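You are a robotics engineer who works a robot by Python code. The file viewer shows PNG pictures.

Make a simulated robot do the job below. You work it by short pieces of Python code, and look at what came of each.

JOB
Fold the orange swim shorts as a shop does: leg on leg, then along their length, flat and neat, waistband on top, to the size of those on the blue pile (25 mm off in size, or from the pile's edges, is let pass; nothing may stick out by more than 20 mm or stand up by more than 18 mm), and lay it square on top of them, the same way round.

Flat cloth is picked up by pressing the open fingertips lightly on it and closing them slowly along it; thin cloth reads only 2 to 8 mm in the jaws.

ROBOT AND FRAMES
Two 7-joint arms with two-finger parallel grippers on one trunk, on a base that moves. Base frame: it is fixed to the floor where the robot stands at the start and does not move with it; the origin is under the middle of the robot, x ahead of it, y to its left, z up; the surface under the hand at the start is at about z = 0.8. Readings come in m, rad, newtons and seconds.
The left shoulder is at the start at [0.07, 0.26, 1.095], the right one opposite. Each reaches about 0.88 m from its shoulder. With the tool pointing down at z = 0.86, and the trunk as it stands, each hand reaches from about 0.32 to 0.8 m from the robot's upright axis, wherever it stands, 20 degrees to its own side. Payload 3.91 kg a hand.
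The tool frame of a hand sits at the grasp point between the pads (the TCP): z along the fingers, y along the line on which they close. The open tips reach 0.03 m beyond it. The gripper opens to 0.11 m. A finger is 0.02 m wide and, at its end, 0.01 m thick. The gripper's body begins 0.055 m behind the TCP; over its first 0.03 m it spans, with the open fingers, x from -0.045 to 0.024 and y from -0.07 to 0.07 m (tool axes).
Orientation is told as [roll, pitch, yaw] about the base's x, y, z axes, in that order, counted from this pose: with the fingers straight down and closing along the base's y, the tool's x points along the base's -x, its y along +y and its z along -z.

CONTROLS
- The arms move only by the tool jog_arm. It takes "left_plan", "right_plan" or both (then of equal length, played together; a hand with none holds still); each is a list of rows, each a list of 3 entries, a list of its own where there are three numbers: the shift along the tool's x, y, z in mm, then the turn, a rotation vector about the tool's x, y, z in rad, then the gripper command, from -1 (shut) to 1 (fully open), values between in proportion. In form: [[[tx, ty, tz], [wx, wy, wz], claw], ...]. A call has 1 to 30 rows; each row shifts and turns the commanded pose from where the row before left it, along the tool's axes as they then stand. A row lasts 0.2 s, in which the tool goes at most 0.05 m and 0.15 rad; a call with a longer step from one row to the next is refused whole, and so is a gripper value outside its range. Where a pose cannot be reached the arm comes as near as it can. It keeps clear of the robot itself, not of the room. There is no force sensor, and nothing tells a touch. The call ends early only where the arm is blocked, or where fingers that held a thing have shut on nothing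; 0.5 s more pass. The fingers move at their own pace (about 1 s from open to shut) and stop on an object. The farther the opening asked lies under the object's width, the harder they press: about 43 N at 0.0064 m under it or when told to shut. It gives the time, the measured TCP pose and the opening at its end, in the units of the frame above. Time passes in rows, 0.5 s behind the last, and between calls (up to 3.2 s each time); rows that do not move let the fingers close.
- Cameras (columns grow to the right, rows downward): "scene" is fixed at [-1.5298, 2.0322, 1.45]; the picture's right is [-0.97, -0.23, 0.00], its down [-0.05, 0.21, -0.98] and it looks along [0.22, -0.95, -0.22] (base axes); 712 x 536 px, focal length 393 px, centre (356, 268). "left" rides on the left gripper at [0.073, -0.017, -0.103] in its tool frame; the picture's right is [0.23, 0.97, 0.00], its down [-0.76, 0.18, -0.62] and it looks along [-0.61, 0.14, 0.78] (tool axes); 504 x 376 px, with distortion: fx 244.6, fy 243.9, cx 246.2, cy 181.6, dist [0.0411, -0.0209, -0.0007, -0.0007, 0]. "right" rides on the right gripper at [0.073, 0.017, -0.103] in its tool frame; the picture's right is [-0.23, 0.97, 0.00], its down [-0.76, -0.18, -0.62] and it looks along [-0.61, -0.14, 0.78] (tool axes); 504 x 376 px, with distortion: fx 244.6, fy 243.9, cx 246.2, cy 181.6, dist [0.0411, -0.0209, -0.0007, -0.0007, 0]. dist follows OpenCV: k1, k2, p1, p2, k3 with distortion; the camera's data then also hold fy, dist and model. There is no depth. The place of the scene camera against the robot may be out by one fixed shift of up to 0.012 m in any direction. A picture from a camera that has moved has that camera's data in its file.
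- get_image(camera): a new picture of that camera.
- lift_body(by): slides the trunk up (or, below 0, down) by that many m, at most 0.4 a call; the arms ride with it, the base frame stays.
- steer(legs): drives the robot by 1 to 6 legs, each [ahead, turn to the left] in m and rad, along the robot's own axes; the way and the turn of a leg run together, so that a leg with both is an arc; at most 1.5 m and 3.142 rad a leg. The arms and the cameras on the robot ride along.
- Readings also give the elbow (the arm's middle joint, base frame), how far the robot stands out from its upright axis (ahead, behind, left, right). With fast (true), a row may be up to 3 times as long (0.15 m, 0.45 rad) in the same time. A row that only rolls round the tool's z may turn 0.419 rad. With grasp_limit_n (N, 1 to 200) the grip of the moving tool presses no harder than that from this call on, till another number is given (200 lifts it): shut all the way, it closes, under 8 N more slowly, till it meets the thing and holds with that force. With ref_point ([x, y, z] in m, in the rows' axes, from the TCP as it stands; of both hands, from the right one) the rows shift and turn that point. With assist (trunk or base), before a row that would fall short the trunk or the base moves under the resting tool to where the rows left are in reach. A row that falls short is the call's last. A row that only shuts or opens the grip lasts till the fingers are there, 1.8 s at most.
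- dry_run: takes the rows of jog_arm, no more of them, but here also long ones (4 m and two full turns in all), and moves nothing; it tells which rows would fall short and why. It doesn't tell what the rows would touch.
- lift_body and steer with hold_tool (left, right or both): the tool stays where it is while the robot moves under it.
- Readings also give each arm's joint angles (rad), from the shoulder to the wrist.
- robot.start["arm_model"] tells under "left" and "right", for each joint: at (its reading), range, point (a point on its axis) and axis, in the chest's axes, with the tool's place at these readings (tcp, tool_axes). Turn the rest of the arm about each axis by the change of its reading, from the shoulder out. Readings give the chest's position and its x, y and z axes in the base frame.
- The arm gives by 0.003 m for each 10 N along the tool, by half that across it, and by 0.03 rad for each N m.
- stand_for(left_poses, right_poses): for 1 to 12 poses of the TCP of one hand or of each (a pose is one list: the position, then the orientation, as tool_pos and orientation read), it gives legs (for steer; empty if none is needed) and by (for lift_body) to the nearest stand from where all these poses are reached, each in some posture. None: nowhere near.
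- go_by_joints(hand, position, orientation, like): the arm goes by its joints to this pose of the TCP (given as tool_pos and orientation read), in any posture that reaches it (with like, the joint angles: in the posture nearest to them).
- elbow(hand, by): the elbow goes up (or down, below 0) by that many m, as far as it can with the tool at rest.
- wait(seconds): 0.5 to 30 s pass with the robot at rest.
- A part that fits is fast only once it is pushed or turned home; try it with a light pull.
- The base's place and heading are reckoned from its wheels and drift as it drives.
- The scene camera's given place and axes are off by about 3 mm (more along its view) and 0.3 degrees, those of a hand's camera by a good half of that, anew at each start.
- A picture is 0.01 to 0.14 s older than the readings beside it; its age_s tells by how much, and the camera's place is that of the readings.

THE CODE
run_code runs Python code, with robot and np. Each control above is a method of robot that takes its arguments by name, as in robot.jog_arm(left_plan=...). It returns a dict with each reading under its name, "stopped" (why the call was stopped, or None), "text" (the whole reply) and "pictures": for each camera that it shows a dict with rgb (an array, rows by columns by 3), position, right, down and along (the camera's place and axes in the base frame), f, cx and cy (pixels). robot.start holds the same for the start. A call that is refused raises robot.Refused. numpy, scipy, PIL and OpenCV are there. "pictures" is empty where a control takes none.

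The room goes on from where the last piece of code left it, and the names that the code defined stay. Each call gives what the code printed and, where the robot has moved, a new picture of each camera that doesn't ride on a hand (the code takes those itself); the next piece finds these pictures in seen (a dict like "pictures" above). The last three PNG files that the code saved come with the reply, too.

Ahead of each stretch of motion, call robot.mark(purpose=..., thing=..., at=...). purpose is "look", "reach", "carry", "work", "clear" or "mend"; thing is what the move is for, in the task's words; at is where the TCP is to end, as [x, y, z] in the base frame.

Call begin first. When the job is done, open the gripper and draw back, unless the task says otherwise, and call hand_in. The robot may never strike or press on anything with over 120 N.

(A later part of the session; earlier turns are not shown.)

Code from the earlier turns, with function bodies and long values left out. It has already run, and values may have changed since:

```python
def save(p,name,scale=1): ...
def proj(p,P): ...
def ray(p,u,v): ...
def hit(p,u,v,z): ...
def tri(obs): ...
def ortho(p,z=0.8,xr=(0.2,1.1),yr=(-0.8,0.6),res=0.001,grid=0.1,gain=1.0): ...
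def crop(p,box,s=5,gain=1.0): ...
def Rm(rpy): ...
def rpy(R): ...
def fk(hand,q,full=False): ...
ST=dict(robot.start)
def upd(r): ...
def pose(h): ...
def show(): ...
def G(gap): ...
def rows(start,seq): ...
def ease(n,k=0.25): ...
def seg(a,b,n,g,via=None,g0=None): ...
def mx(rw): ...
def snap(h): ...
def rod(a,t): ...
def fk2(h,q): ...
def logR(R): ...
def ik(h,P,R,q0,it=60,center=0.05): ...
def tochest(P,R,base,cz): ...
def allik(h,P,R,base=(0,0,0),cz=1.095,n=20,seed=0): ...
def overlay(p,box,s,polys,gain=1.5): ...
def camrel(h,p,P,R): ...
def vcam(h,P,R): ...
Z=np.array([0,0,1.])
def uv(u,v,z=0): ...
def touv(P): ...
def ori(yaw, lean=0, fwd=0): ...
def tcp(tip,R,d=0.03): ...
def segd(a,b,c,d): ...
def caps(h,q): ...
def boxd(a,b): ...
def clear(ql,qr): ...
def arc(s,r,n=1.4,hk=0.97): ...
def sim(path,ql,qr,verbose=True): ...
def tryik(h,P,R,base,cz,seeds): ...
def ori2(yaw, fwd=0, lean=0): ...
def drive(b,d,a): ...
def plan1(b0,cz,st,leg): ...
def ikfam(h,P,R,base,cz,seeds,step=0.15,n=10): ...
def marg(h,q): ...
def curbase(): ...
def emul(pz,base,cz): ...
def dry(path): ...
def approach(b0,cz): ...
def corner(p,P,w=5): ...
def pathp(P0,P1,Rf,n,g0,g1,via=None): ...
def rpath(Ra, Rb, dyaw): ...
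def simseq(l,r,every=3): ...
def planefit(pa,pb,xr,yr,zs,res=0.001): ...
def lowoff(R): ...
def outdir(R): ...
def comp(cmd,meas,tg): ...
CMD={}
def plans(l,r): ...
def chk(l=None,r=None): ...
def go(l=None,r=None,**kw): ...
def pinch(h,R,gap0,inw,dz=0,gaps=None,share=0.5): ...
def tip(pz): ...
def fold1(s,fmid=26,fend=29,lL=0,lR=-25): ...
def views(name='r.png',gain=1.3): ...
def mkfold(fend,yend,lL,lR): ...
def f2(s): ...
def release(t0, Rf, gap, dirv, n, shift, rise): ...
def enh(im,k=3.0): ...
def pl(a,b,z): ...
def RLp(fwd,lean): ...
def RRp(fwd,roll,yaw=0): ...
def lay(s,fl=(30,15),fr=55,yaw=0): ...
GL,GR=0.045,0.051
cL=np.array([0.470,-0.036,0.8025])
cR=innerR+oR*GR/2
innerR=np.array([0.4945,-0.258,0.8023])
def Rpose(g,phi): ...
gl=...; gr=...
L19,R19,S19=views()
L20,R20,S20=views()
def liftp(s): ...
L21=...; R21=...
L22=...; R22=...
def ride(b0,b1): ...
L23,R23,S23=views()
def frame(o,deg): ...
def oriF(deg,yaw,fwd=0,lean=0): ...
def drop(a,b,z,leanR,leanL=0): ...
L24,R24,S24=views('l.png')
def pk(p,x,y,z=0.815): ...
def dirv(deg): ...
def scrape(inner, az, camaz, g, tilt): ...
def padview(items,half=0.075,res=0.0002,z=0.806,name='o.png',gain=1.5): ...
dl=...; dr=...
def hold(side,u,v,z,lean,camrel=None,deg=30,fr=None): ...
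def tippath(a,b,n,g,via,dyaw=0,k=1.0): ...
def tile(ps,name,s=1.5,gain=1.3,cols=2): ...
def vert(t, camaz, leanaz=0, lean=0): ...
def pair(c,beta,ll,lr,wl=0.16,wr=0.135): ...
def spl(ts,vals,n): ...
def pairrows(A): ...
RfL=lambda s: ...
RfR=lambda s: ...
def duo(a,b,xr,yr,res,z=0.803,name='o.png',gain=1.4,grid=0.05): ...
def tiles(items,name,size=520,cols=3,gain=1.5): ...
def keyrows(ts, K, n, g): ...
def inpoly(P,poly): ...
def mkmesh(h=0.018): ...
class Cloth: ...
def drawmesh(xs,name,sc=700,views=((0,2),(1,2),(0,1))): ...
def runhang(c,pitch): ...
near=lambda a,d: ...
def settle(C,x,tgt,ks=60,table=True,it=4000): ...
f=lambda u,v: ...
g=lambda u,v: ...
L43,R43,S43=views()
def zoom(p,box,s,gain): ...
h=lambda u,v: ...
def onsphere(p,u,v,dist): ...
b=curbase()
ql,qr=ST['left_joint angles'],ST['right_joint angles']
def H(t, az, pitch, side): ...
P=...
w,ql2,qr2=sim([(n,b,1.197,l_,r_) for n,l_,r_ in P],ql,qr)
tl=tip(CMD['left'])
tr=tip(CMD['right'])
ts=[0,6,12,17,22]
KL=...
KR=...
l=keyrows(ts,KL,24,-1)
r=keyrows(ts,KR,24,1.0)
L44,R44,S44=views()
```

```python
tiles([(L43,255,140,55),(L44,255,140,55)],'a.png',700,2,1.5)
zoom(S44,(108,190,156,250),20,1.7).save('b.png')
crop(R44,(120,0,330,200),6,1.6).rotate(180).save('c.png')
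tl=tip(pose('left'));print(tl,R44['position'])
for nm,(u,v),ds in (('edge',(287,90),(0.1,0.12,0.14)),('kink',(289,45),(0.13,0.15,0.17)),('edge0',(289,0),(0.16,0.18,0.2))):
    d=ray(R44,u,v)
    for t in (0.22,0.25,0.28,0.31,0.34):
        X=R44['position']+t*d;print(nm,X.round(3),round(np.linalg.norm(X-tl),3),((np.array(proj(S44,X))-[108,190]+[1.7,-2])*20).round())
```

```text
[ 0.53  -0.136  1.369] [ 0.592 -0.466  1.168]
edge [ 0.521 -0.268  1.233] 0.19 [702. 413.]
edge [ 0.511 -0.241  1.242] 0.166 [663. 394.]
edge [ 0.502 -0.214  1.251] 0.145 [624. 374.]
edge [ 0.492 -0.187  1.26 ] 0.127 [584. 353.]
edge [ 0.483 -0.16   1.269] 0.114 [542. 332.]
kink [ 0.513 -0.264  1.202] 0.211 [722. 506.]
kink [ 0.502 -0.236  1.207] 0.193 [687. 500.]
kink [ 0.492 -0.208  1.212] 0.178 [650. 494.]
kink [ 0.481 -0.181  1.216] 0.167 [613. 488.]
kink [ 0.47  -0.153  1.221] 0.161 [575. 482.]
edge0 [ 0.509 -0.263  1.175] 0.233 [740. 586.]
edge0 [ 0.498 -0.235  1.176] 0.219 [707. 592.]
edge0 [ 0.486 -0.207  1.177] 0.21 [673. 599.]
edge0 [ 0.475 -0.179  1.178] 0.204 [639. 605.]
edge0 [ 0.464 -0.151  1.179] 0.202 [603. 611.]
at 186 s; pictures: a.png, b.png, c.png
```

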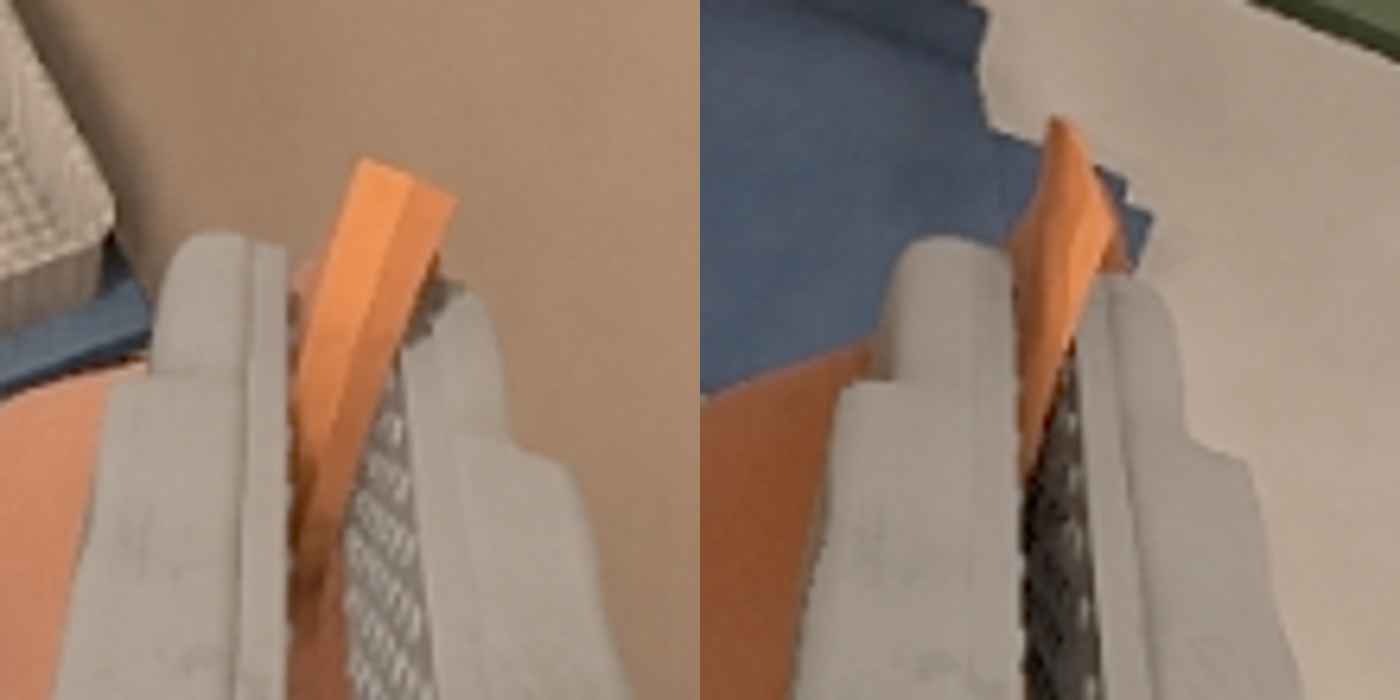

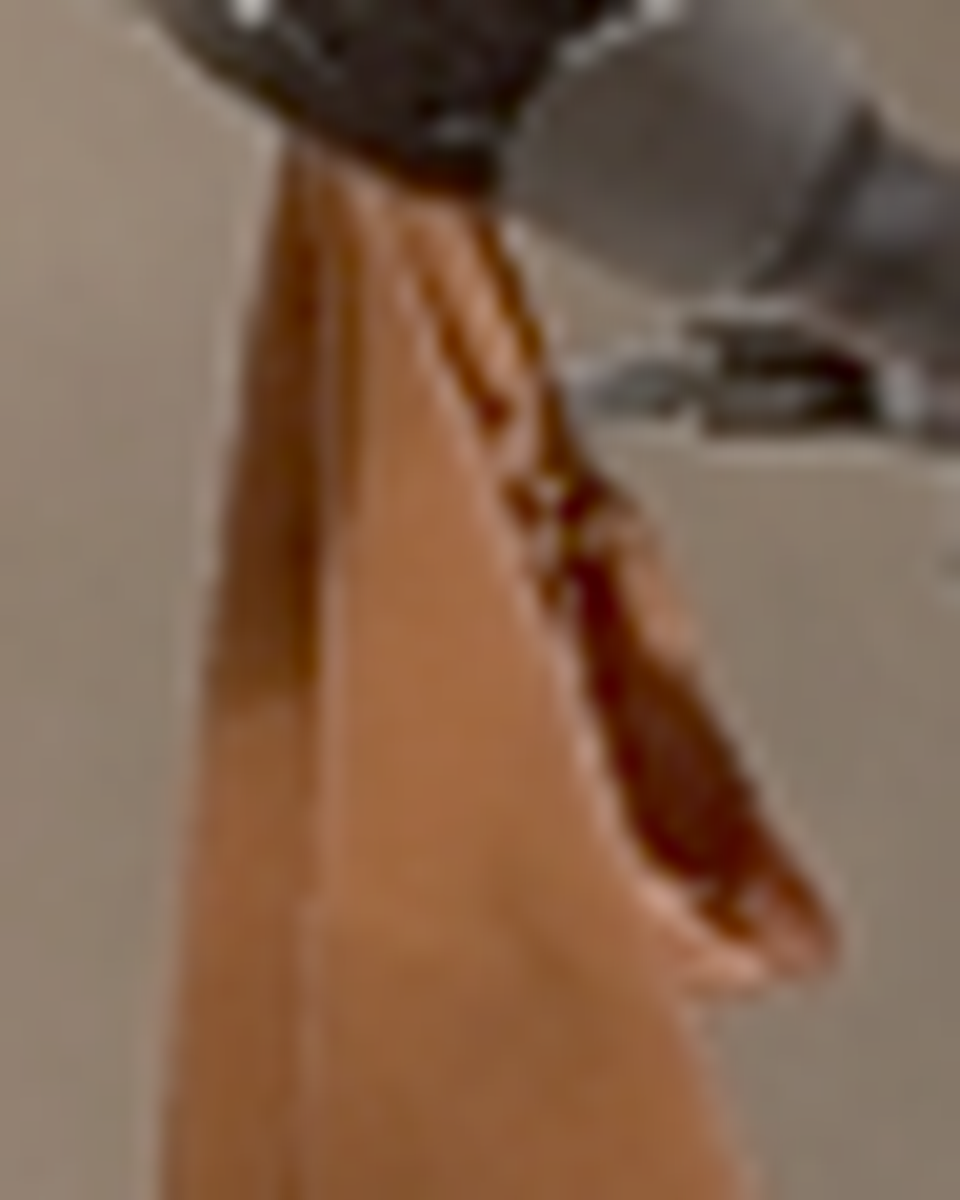

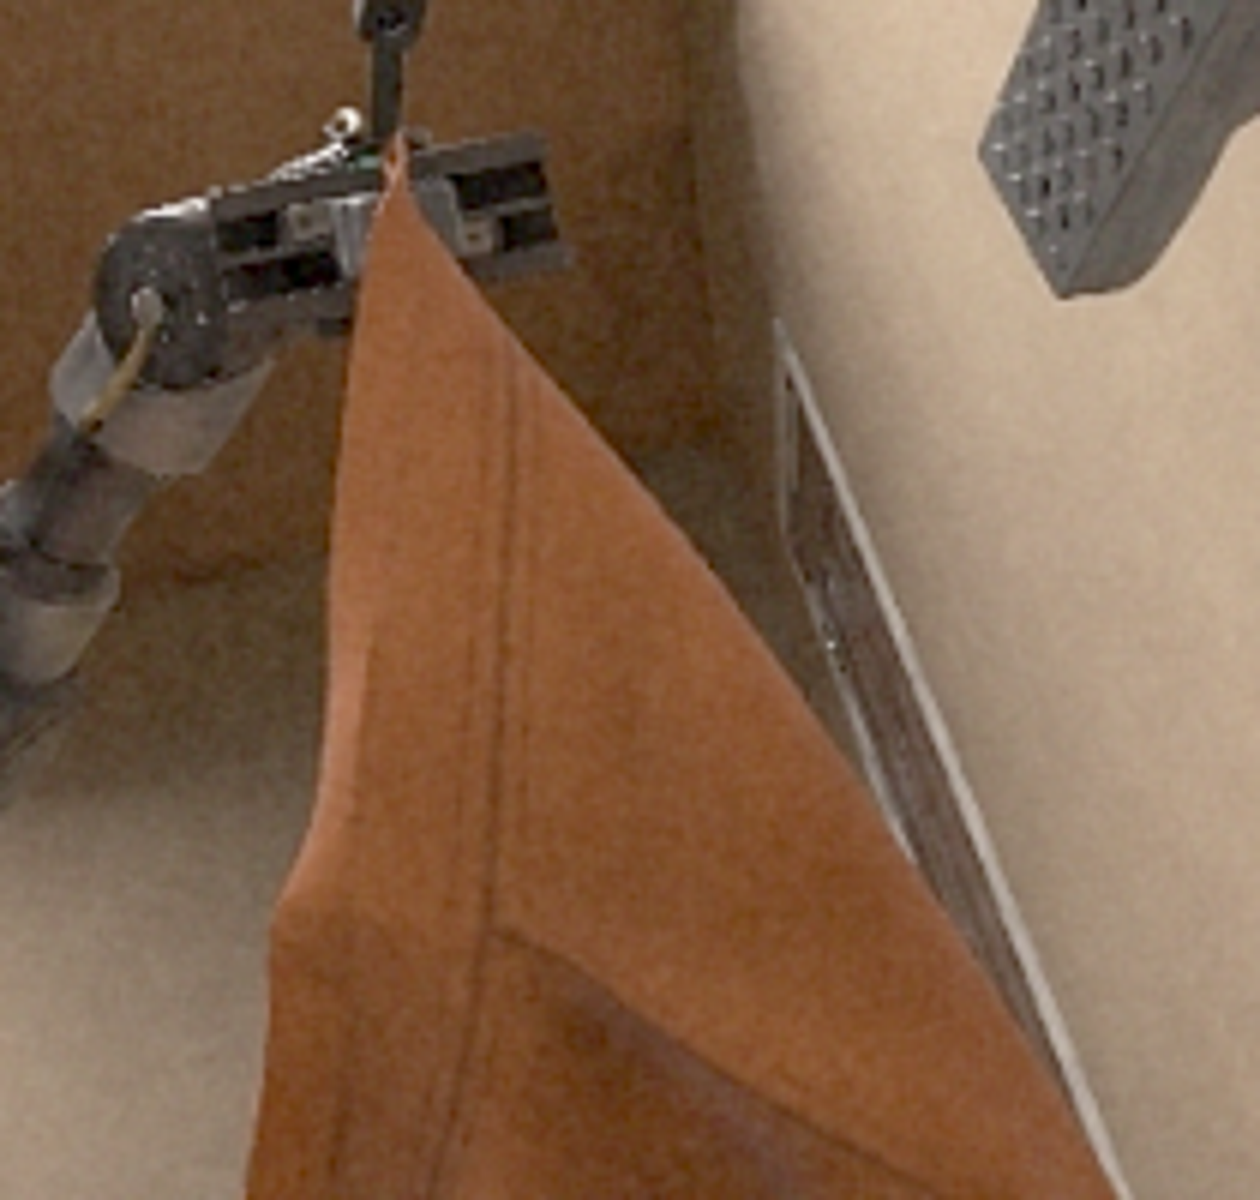

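```python
tile([L19,R19,L20,R20],'a.png')
tile([L21,R21,L22,R22],'b.png')
tile([L23,R23,L24,R24],'c.png')
print(GL,GR,cL,innerR,cR,dl,dr,gl,gr)
```

```text
0.045 0.051 [ 0.47  -0.036  0.802] [ 0.494 -0.258  0.802] [ 0.496 -0.284  0.801] 0.003531482925059448 0.003131482925059381 [np.float64(0.040857142857142856), np.float64(0.03671428571428571), np.float64(0.03257142857142857), np.float64(0.028428571428571428), np.float64(0.024285714285714285), np.float64(0.020142857142857143), np.float64(0.016), 0, 0, 0] [np.float64(0.045714285714285714), np.float64(0.040428571428571425), np.float64(0.03514285714285714), np.float64(0.029857142857142856), np.float64(0.02457142857142857), np.float64(0.019285714285714288), np.float64(0.014), 0, 0, 0]
at 186 s; pictures: a.png, b.png, c.png
```

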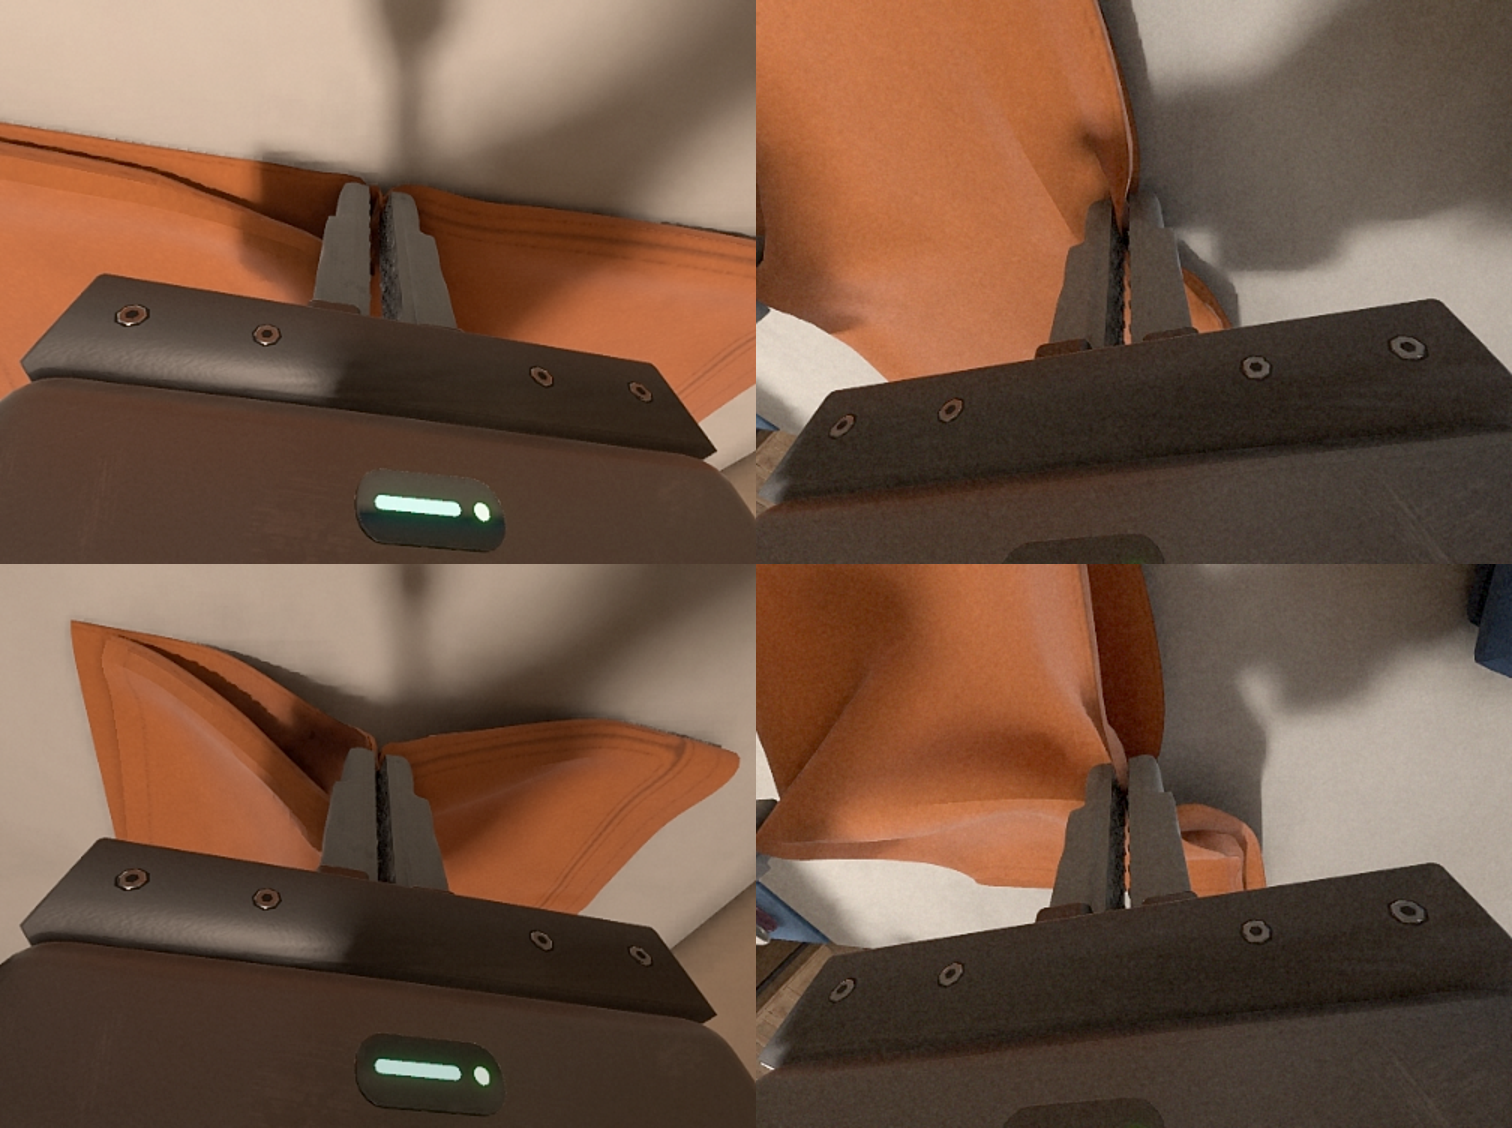

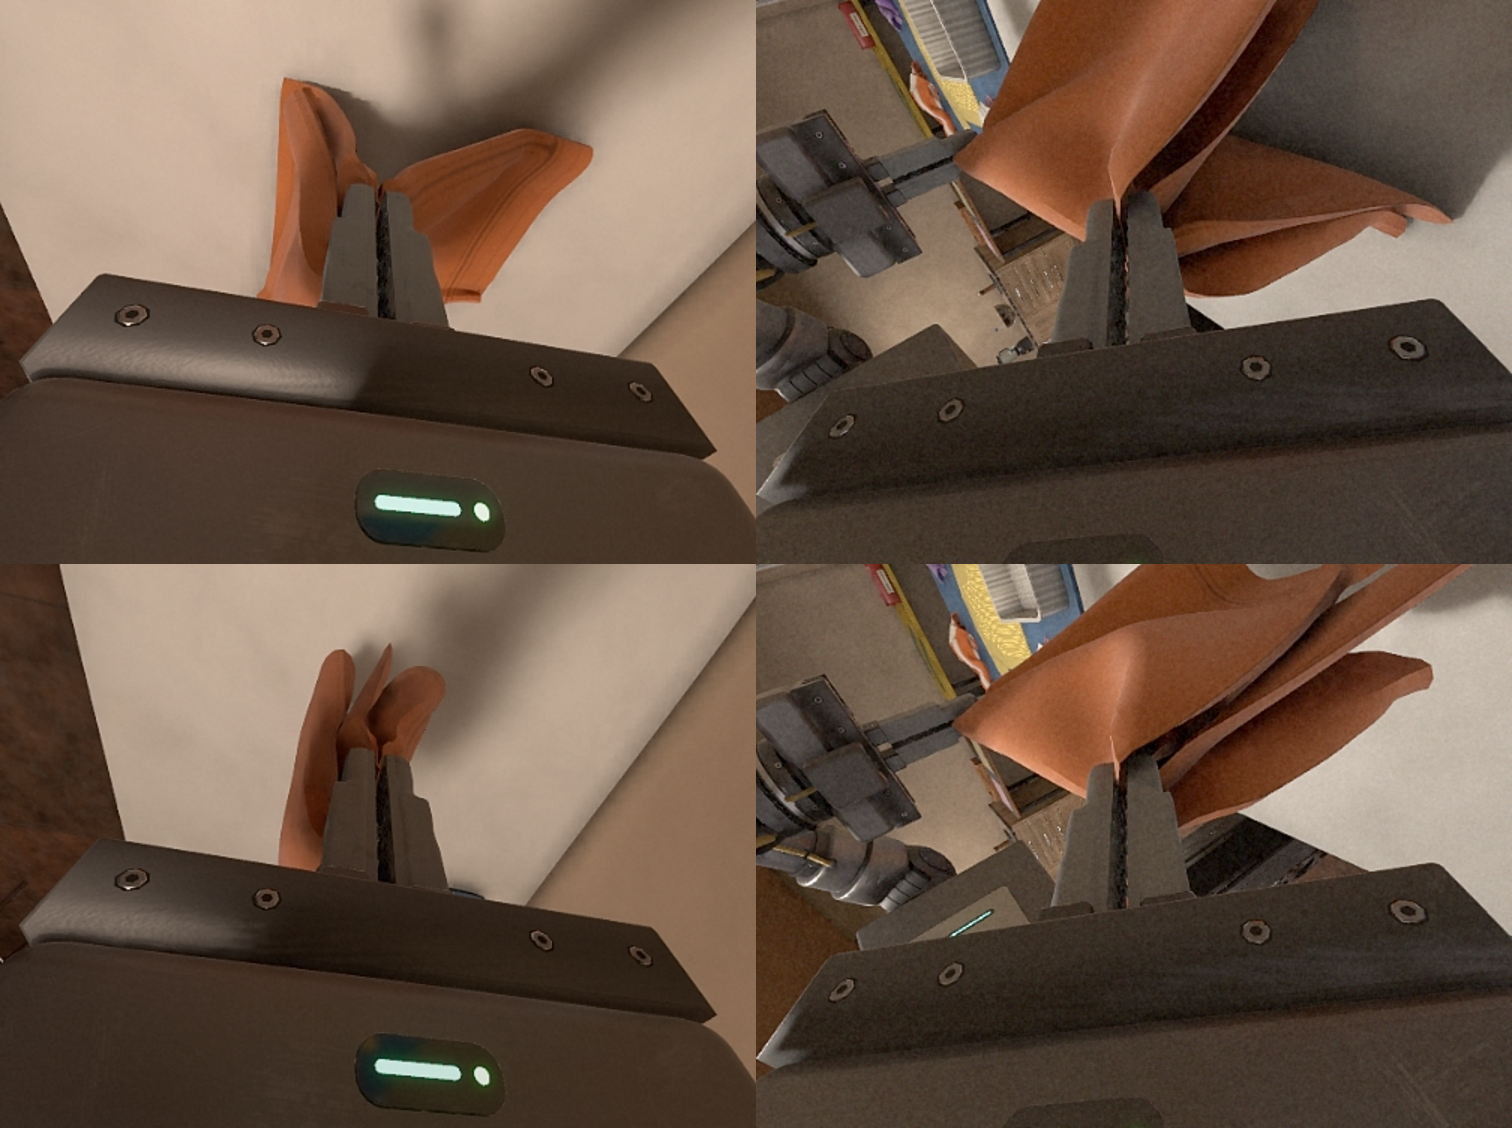

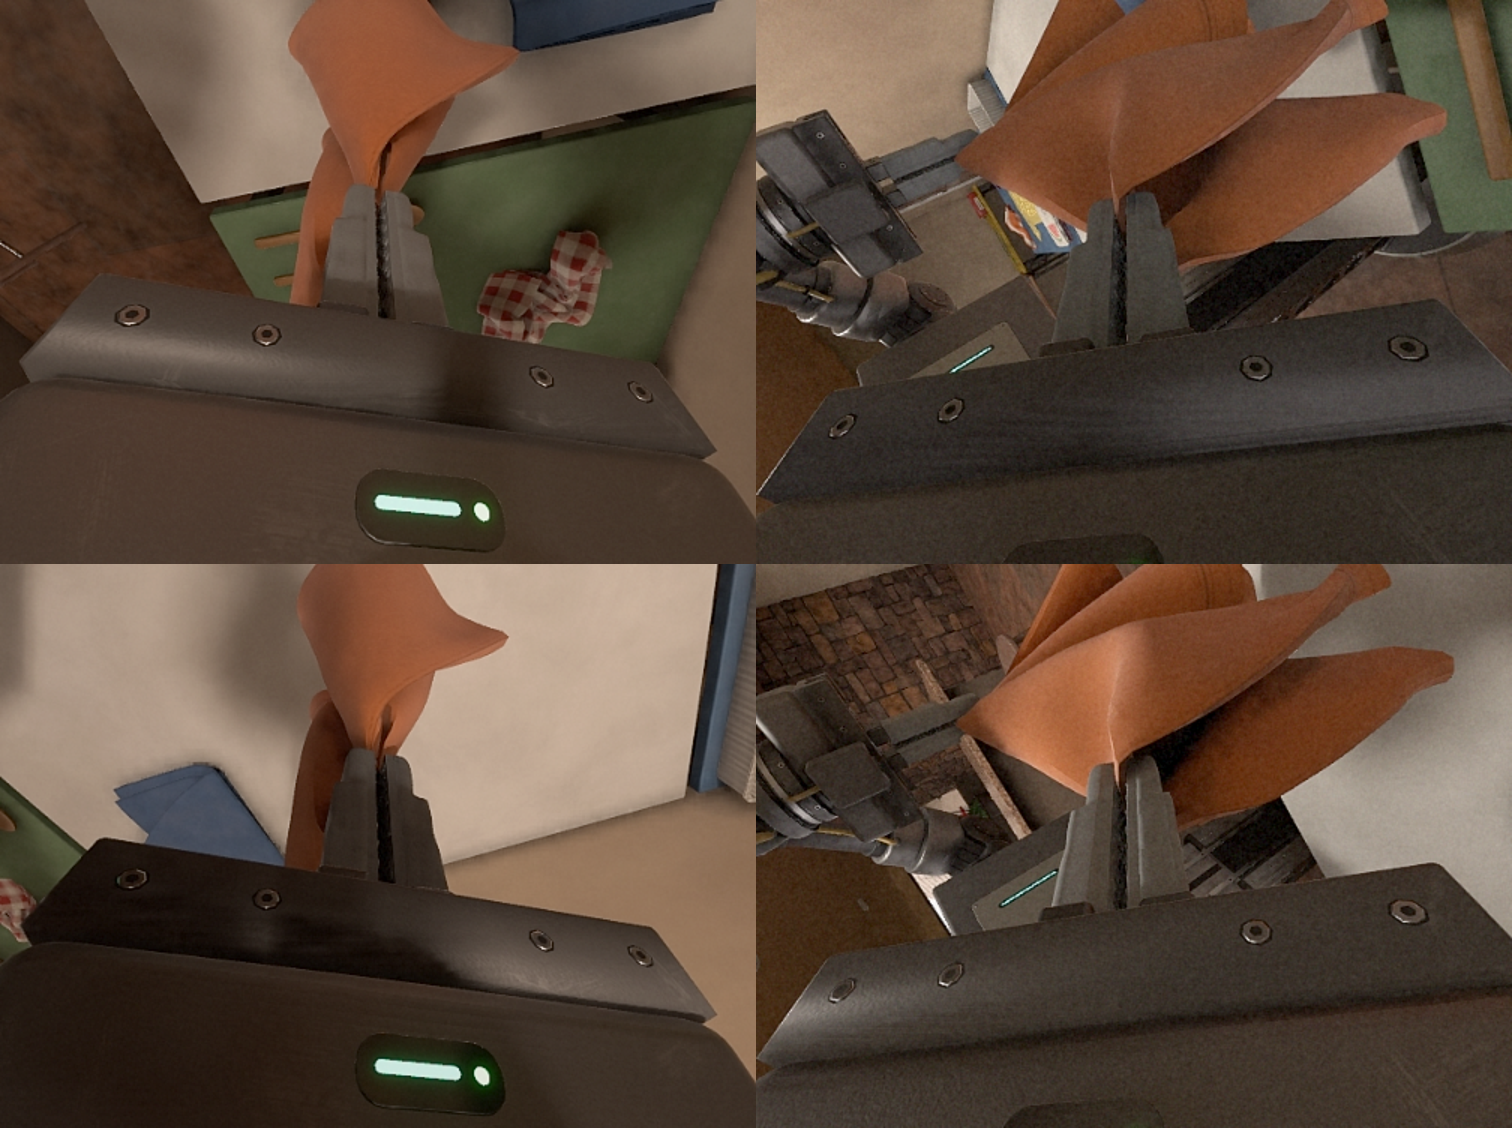

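```python
tl=tip(CMD['left']);tr=tip(CMD['right'])
ts=[0,7,14]
KL=[[*tl,-75,-75,58],[0.575,-0.065,1.372,-42,-42,57],[0.61,0.0,1.372,-10,-10,56]]
KR=[[*tr,285,105,88],[0.595,-0.265,1.25,272,92,78],[0.615,-0.18,1.255,260,80,68]]
l=keyrows(ts,KL,14,-1);r=keyrows(ts,KR,14,G(0.05))
print(mx(rows(CMD['left'],l)),mx(rows(CMD['right'],r)));simseq(l,r,4)
if chk(l,r):
    robot.mark(purpose='mend',thing='orange swim shorts',at=[float(v) for v in r[-1][0]])
    go(l,r)
    upd(robot.wait(seconds=0.5))
L45,R45,S45=views();show()
crop(S45,(50,140,210,300),7,1.5).save('s.png')
crop(R45,(80,0,420,260),4,1.6).rotate(180).save('a.png')
```

```text
(np.float64(10.88703894546171), np.float64(0.08338911559670123)) (np.float64(13.946446500811597), np.float64(0.041748479014210804))
 0 L 0.000 0.00 [ 2.33  0.88 -1.59  1.61 -0.91  0.97 -1.53] R 0.000 0.00 [ 1.76  0.8  -1.65  2.01 -0.01  0.38  1.7 ] arm 0.209 chest 0.260
 4 L 0.000 0.00 [ 2.33  0.93 -1.51  1.65 -1.05  0.7  -1.4 ] R 0.000 0.00 [ 1.74  0.71 -1.46  2.   -0.27  0.19  1.75] arm 0.204 chest 0.268
 8 L 0.000 0.00 [ 2.37  0.94 -1.52  1.7  -1.13  0.44 -1.21] R 0.000 0.00 [ 1.75  0.57 -1.34  1.95 -0.51  0.02  1.83] arm 0.195 chest 0.264
12 L 0.000 0.00 [ 2.44  0.9  -1.61  1.72 -1.21  0.22 -1.  ] R 0.000 0.00 [ 1.79  0.39 -1.28  1.83 -0.72 -0.1   1.93] arm 0.180 chest 0.259
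13 L 0.000 0.00 [ 2.47  0.88 -1.64  1.72 -1.23  0.17 -0.94] R 0.000 0.00 [ 1.78  0.33 -1.24  1.79 -0.8  -0.14  1.93] arm 0.175 chest 0.259
every row is in reach
left meas-cmd mm [-0.107 -1.219  0.024] rot [-0.003  0.001  0.003]
right meas-cmd mm [ 0.63  -0.007  0.162] rot [0.    0.001 0.001]
left [0.5854, 0.0023, 1.3889] [0.002, 0.977, 2.97] gap 0.0038 q [2.653, 0.846, -1.957, 1.752, -1.021, 0.244, -0.869] el [0.179, 0.142, 1.432]
right [0.6107, -0.2079, 1.2664] [0.004, -1.189, 1.394] gap 0.0502 q [2.253, 0.314, -2.009, 1.824, -0.117, -0.024, 2.21] el [0.526, -0.677, 1.42]
base [0.0949, -0.4173, 0.224] chest [0.0932, -0.4155, 1.1972] t 193.3 stopped None
at 195 s; pictures: scene, r.png, s.png, a.png
```

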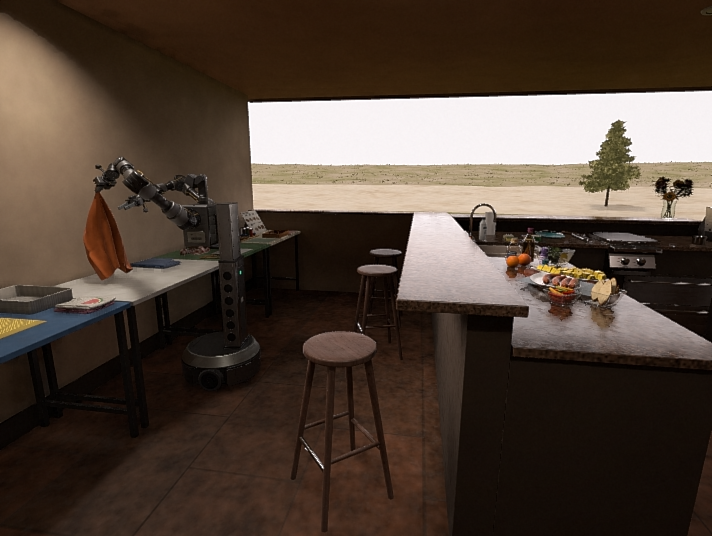

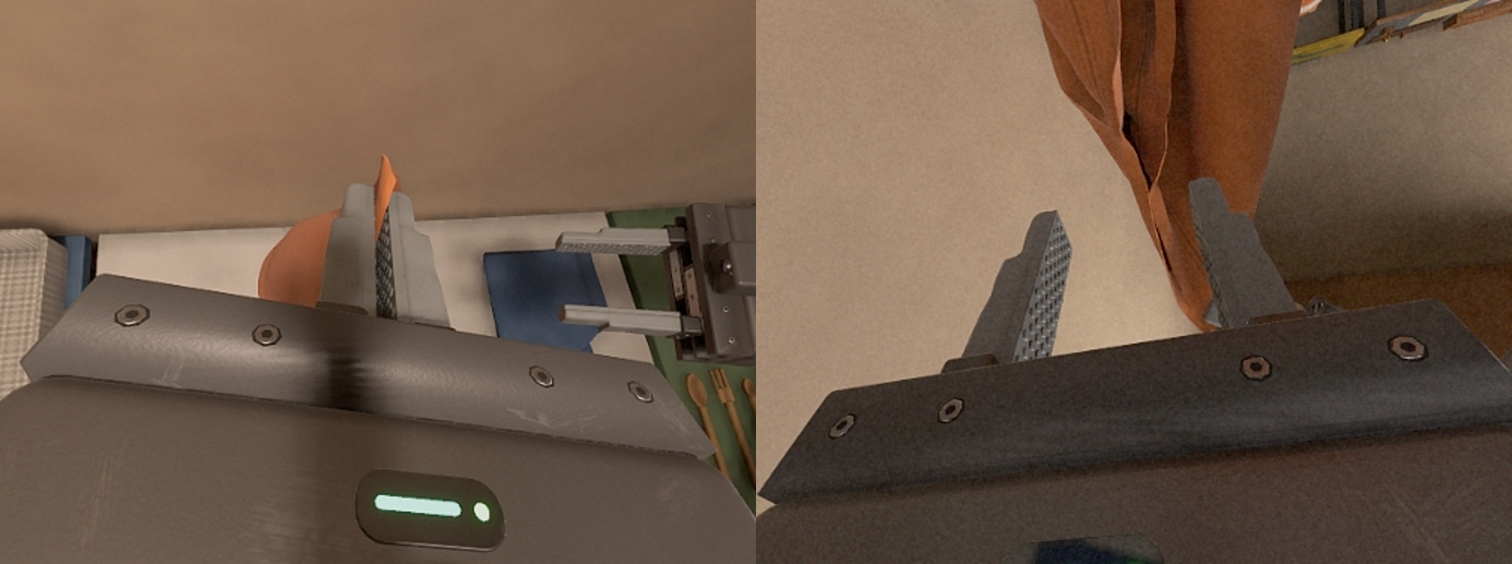

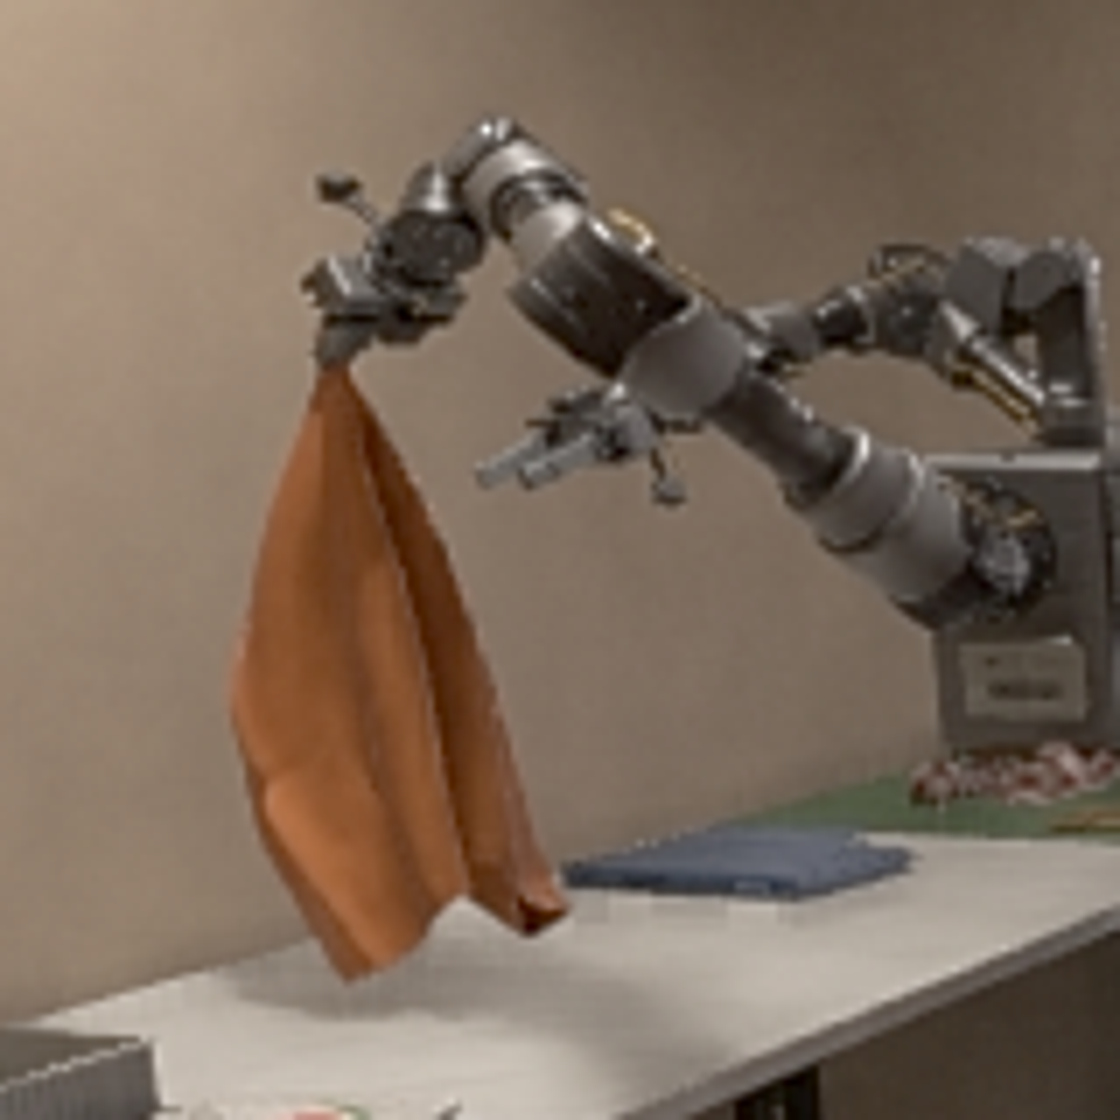

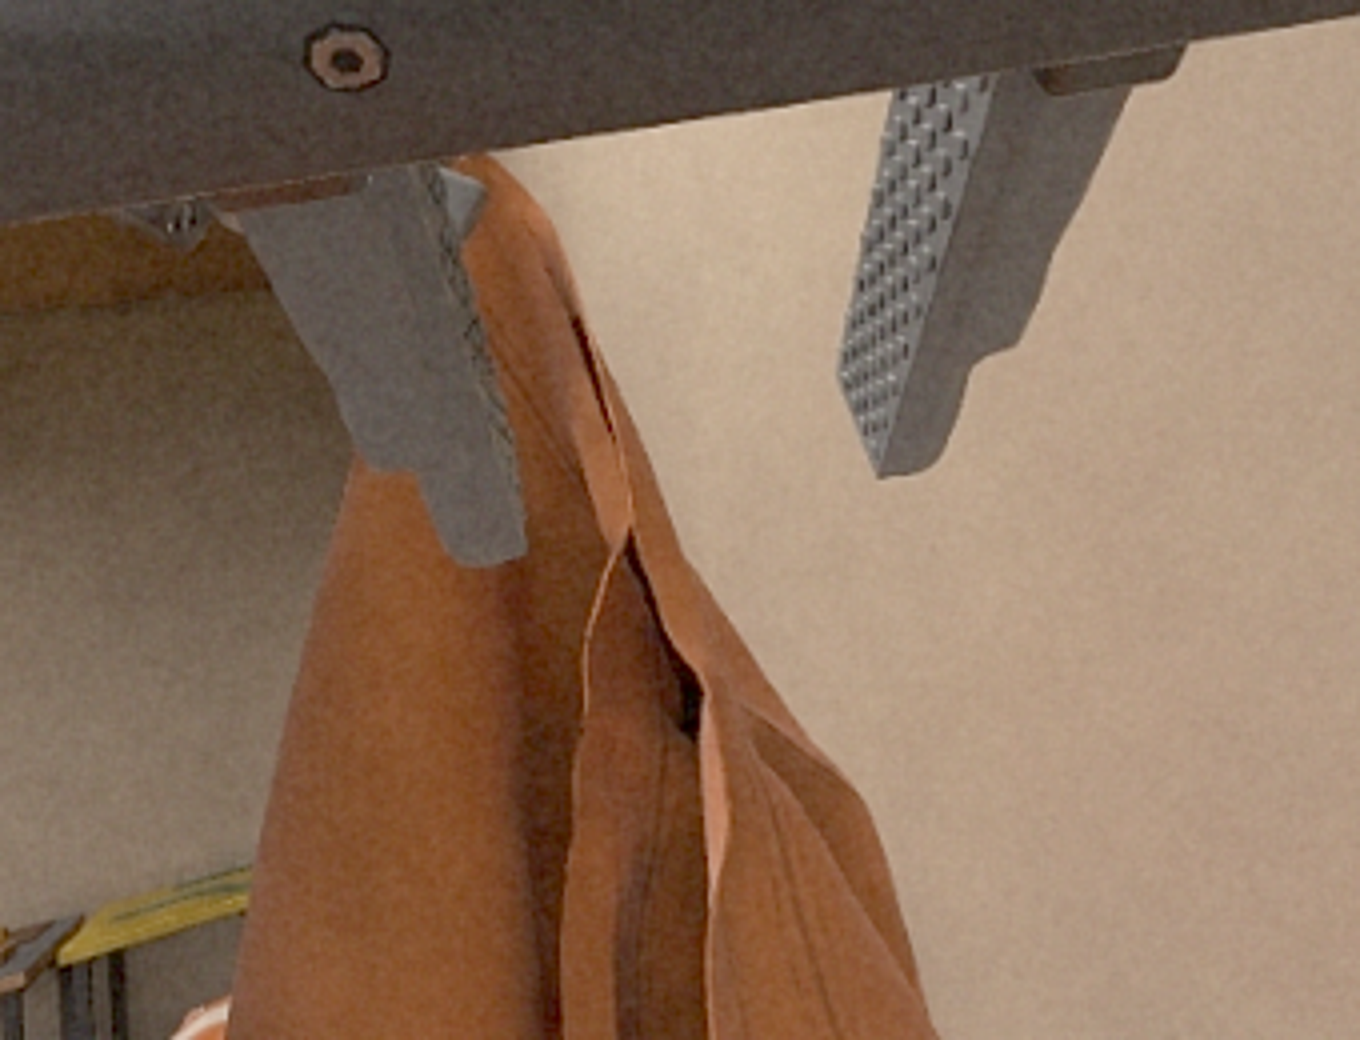

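```python
def moved(p,t0,t1,deg):
    q=dict(p);Rz=rod(Z,np.radians(deg));q['position']=Rz@(np.array(p['position'])-t0)+t1
    for k in('right','down','along'):q[k]=Rz@np.array(p[k])
    return q
t44=np.array([0.53,-0.136,1.369]);t45=tip(pose('left'))
R44m=moved(R44,t44,t45,65)
fr_=lambda u,v:(420-u/4,260-v/4);c44=lambda u,v:(330-u/6,200-v/6)
X,e=tri([(R44m,*c44(272,918)),(R45,*fr_(705,688))]);print('seam top',X,e,np.linalg.norm(X-t45))
X2,e=tri([(R44m,*c44(495,932)),(R45,*fr_(742,705))]);print('seam at stitch',X2,e,np.linalg.norm(X2-X))
X3,e=tri([(R44m,*c44(330,620)),(R45,*fr_(630,520))]);print('edge above',X3,e)
X4,e=tri([(R44m,*c44(248,1195)),(R45,*fr_(712,900))]);print('edge below',X4,e)
print(R45['position'],np.linalg.norm(X-R45['position']))
zoom(R45,(200,20,310,150),10,2.0).rotate(180).save('a.png')
```

```text
seam top [ 0.641 -0.062  1.216] [np.float64(0.001980730985687798), np.float64(0.001980730985687484)] 0.1695936349150165
seam at stitch [ 0.66  -0.027  1.205] [np.float64(0.0007128633927112565), np.float64(0.0007128633927117617)] 0.040677478626203994
edge above [ 0.636 -0.042  1.266] [np.float64(0.0038359321995261185), np.float64(0.003835932199525665)]
edge below [ 0.63  -0.071  1.176] [np.float64(0.005621756395160132), np.float64(0.005621756395160861)]
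[ 0.573 -0.326  1.238] 0.2738907952801292
at 195 s; pictures: a.png
```

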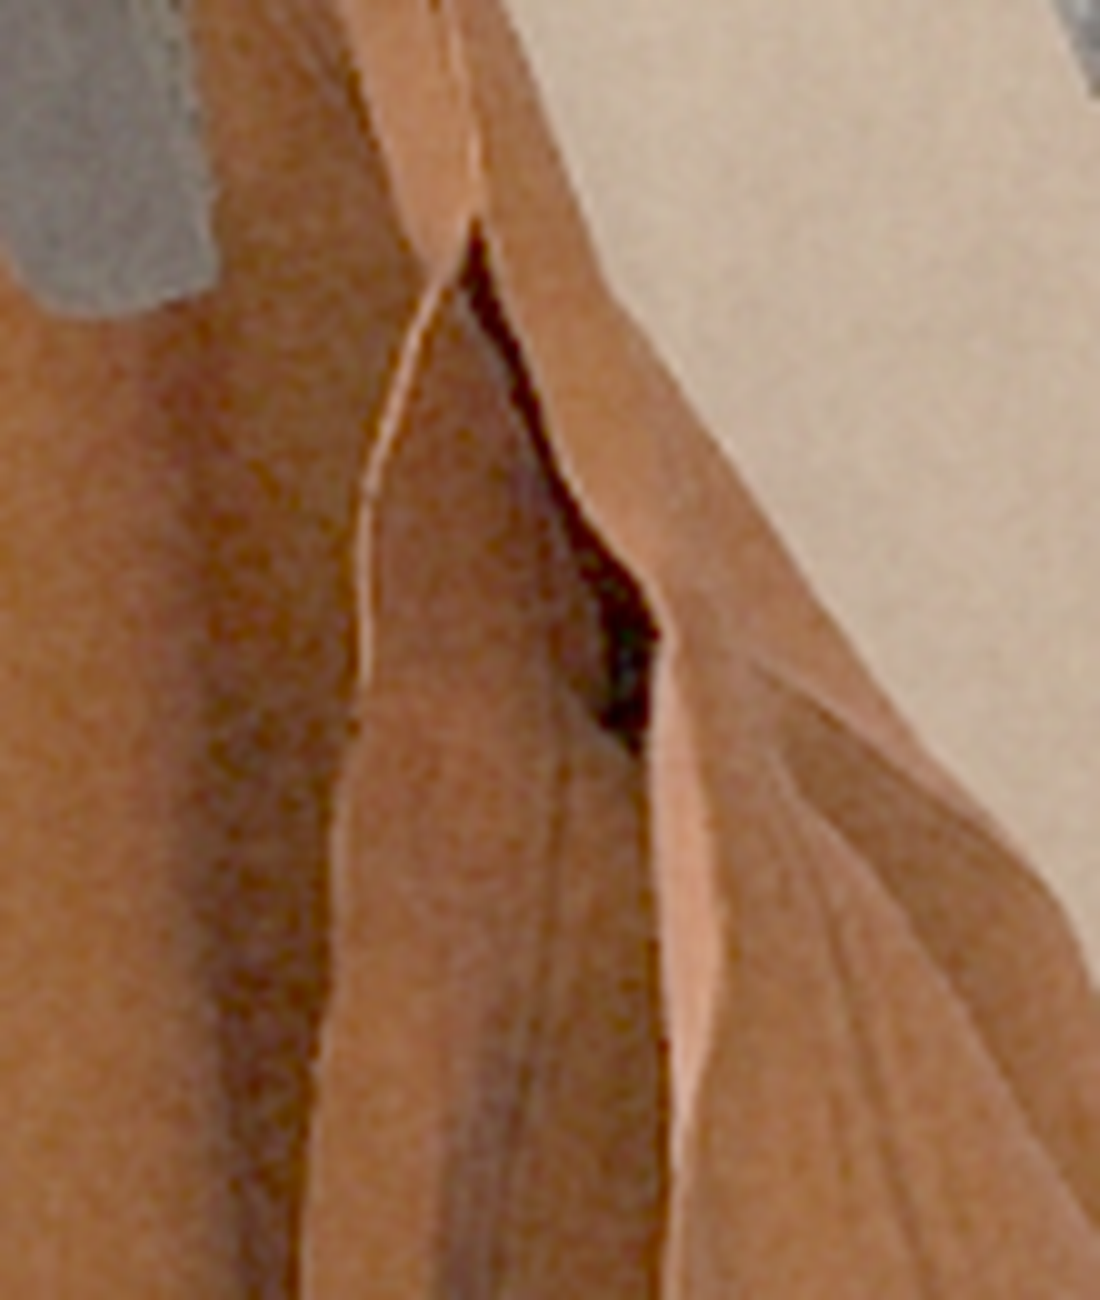

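```python
Xs=X.copy();az=63;pit=74
Rg=vert(Xs,az+180,az,pit)[1];fd=Rg[:,2];outv=dirv(az-90)
tpre=Xs-0.022*fd+0.011*outv
r=tippath(CMD['right'],(tcp(tpre,Rg),Rg),8,G(0.036),tpre-0.05*fd,dyaw=np.radians(-17))
print(mx(rows(CMD['right'],r)));simseq(None,r,4)
if chk(None,r):go(None,r)
L46,R46,S46=views();show()
zoom(R46,(150,30,350,230),6,1.8).rotate(180).save('a.png')
print(proj(R46,Xs),proj(R46,X2))
X,e=tri([(R45,*fr_(705,688)),(R46,*proj(R46,Xs))])
```

```text
(np.float64(15.75224641122656), np.float64(0.04544150195581127))
 0 L 0.000 0.00 [ 2.48  0.88 -1.66  1.73 -1.21  0.18 -0.93] R 0.000 0.00 [ 1.98  0.35 -1.57  1.81 -0.51 -0.11  2.06] arm 0.169 chest 0.250
 4 L 0.000 0.00 [ 2.47  0.88 -1.64  1.73 -1.23  0.17 -0.93] R 0.000 0.00 [ 1.79  0.17 -1.37  1.73 -0.69 -0.44  2.03] arm 0.141 chest 0.251
 7 L 0.000 0.00 [ 2.47  0.88 -1.64  1.73 -1.23  0.17 -0.93] R 0.000 0.00 [ 1.67  0.06 -1.27  1.64 -0.74 -0.62  1.94] arm 0.132 chest 0.255
every row is in reach
left meas-cmd mm [ 0.093 -2.019  0.124] rot [-0.001  0.001  0.001]
right meas-cmd mm [ 0.718 -1.208 -0.328] rot [0.001 0.001 0.001]
left [0.5856, 0.0023, 1.3889] [0.002, 0.977, 2.97] gap 0.0038 q [2.655, 0.846, -1.957, 1.751, -1.021, 0.246, -0.869] el [0.179, 0.142, 1.432]
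right [0.6293, -0.1123, 1.2305] [0.003, -1.292, 1.098] gap 0.0362 q [2.18, 0.012, -2.007, 1.677, -0.234, -0.449, 2.424] el [0.524, -0.56, 1.403]
base [0.0949, -0.4173, 0.224] chest [0.0933, -0.4155, 1.1968] t 200.3 stopped None
(array(263.949), array(122.284)) (array(259.825), array(100.564))
at 202 s; pictures: scene, r.png, s.png, a.png
```

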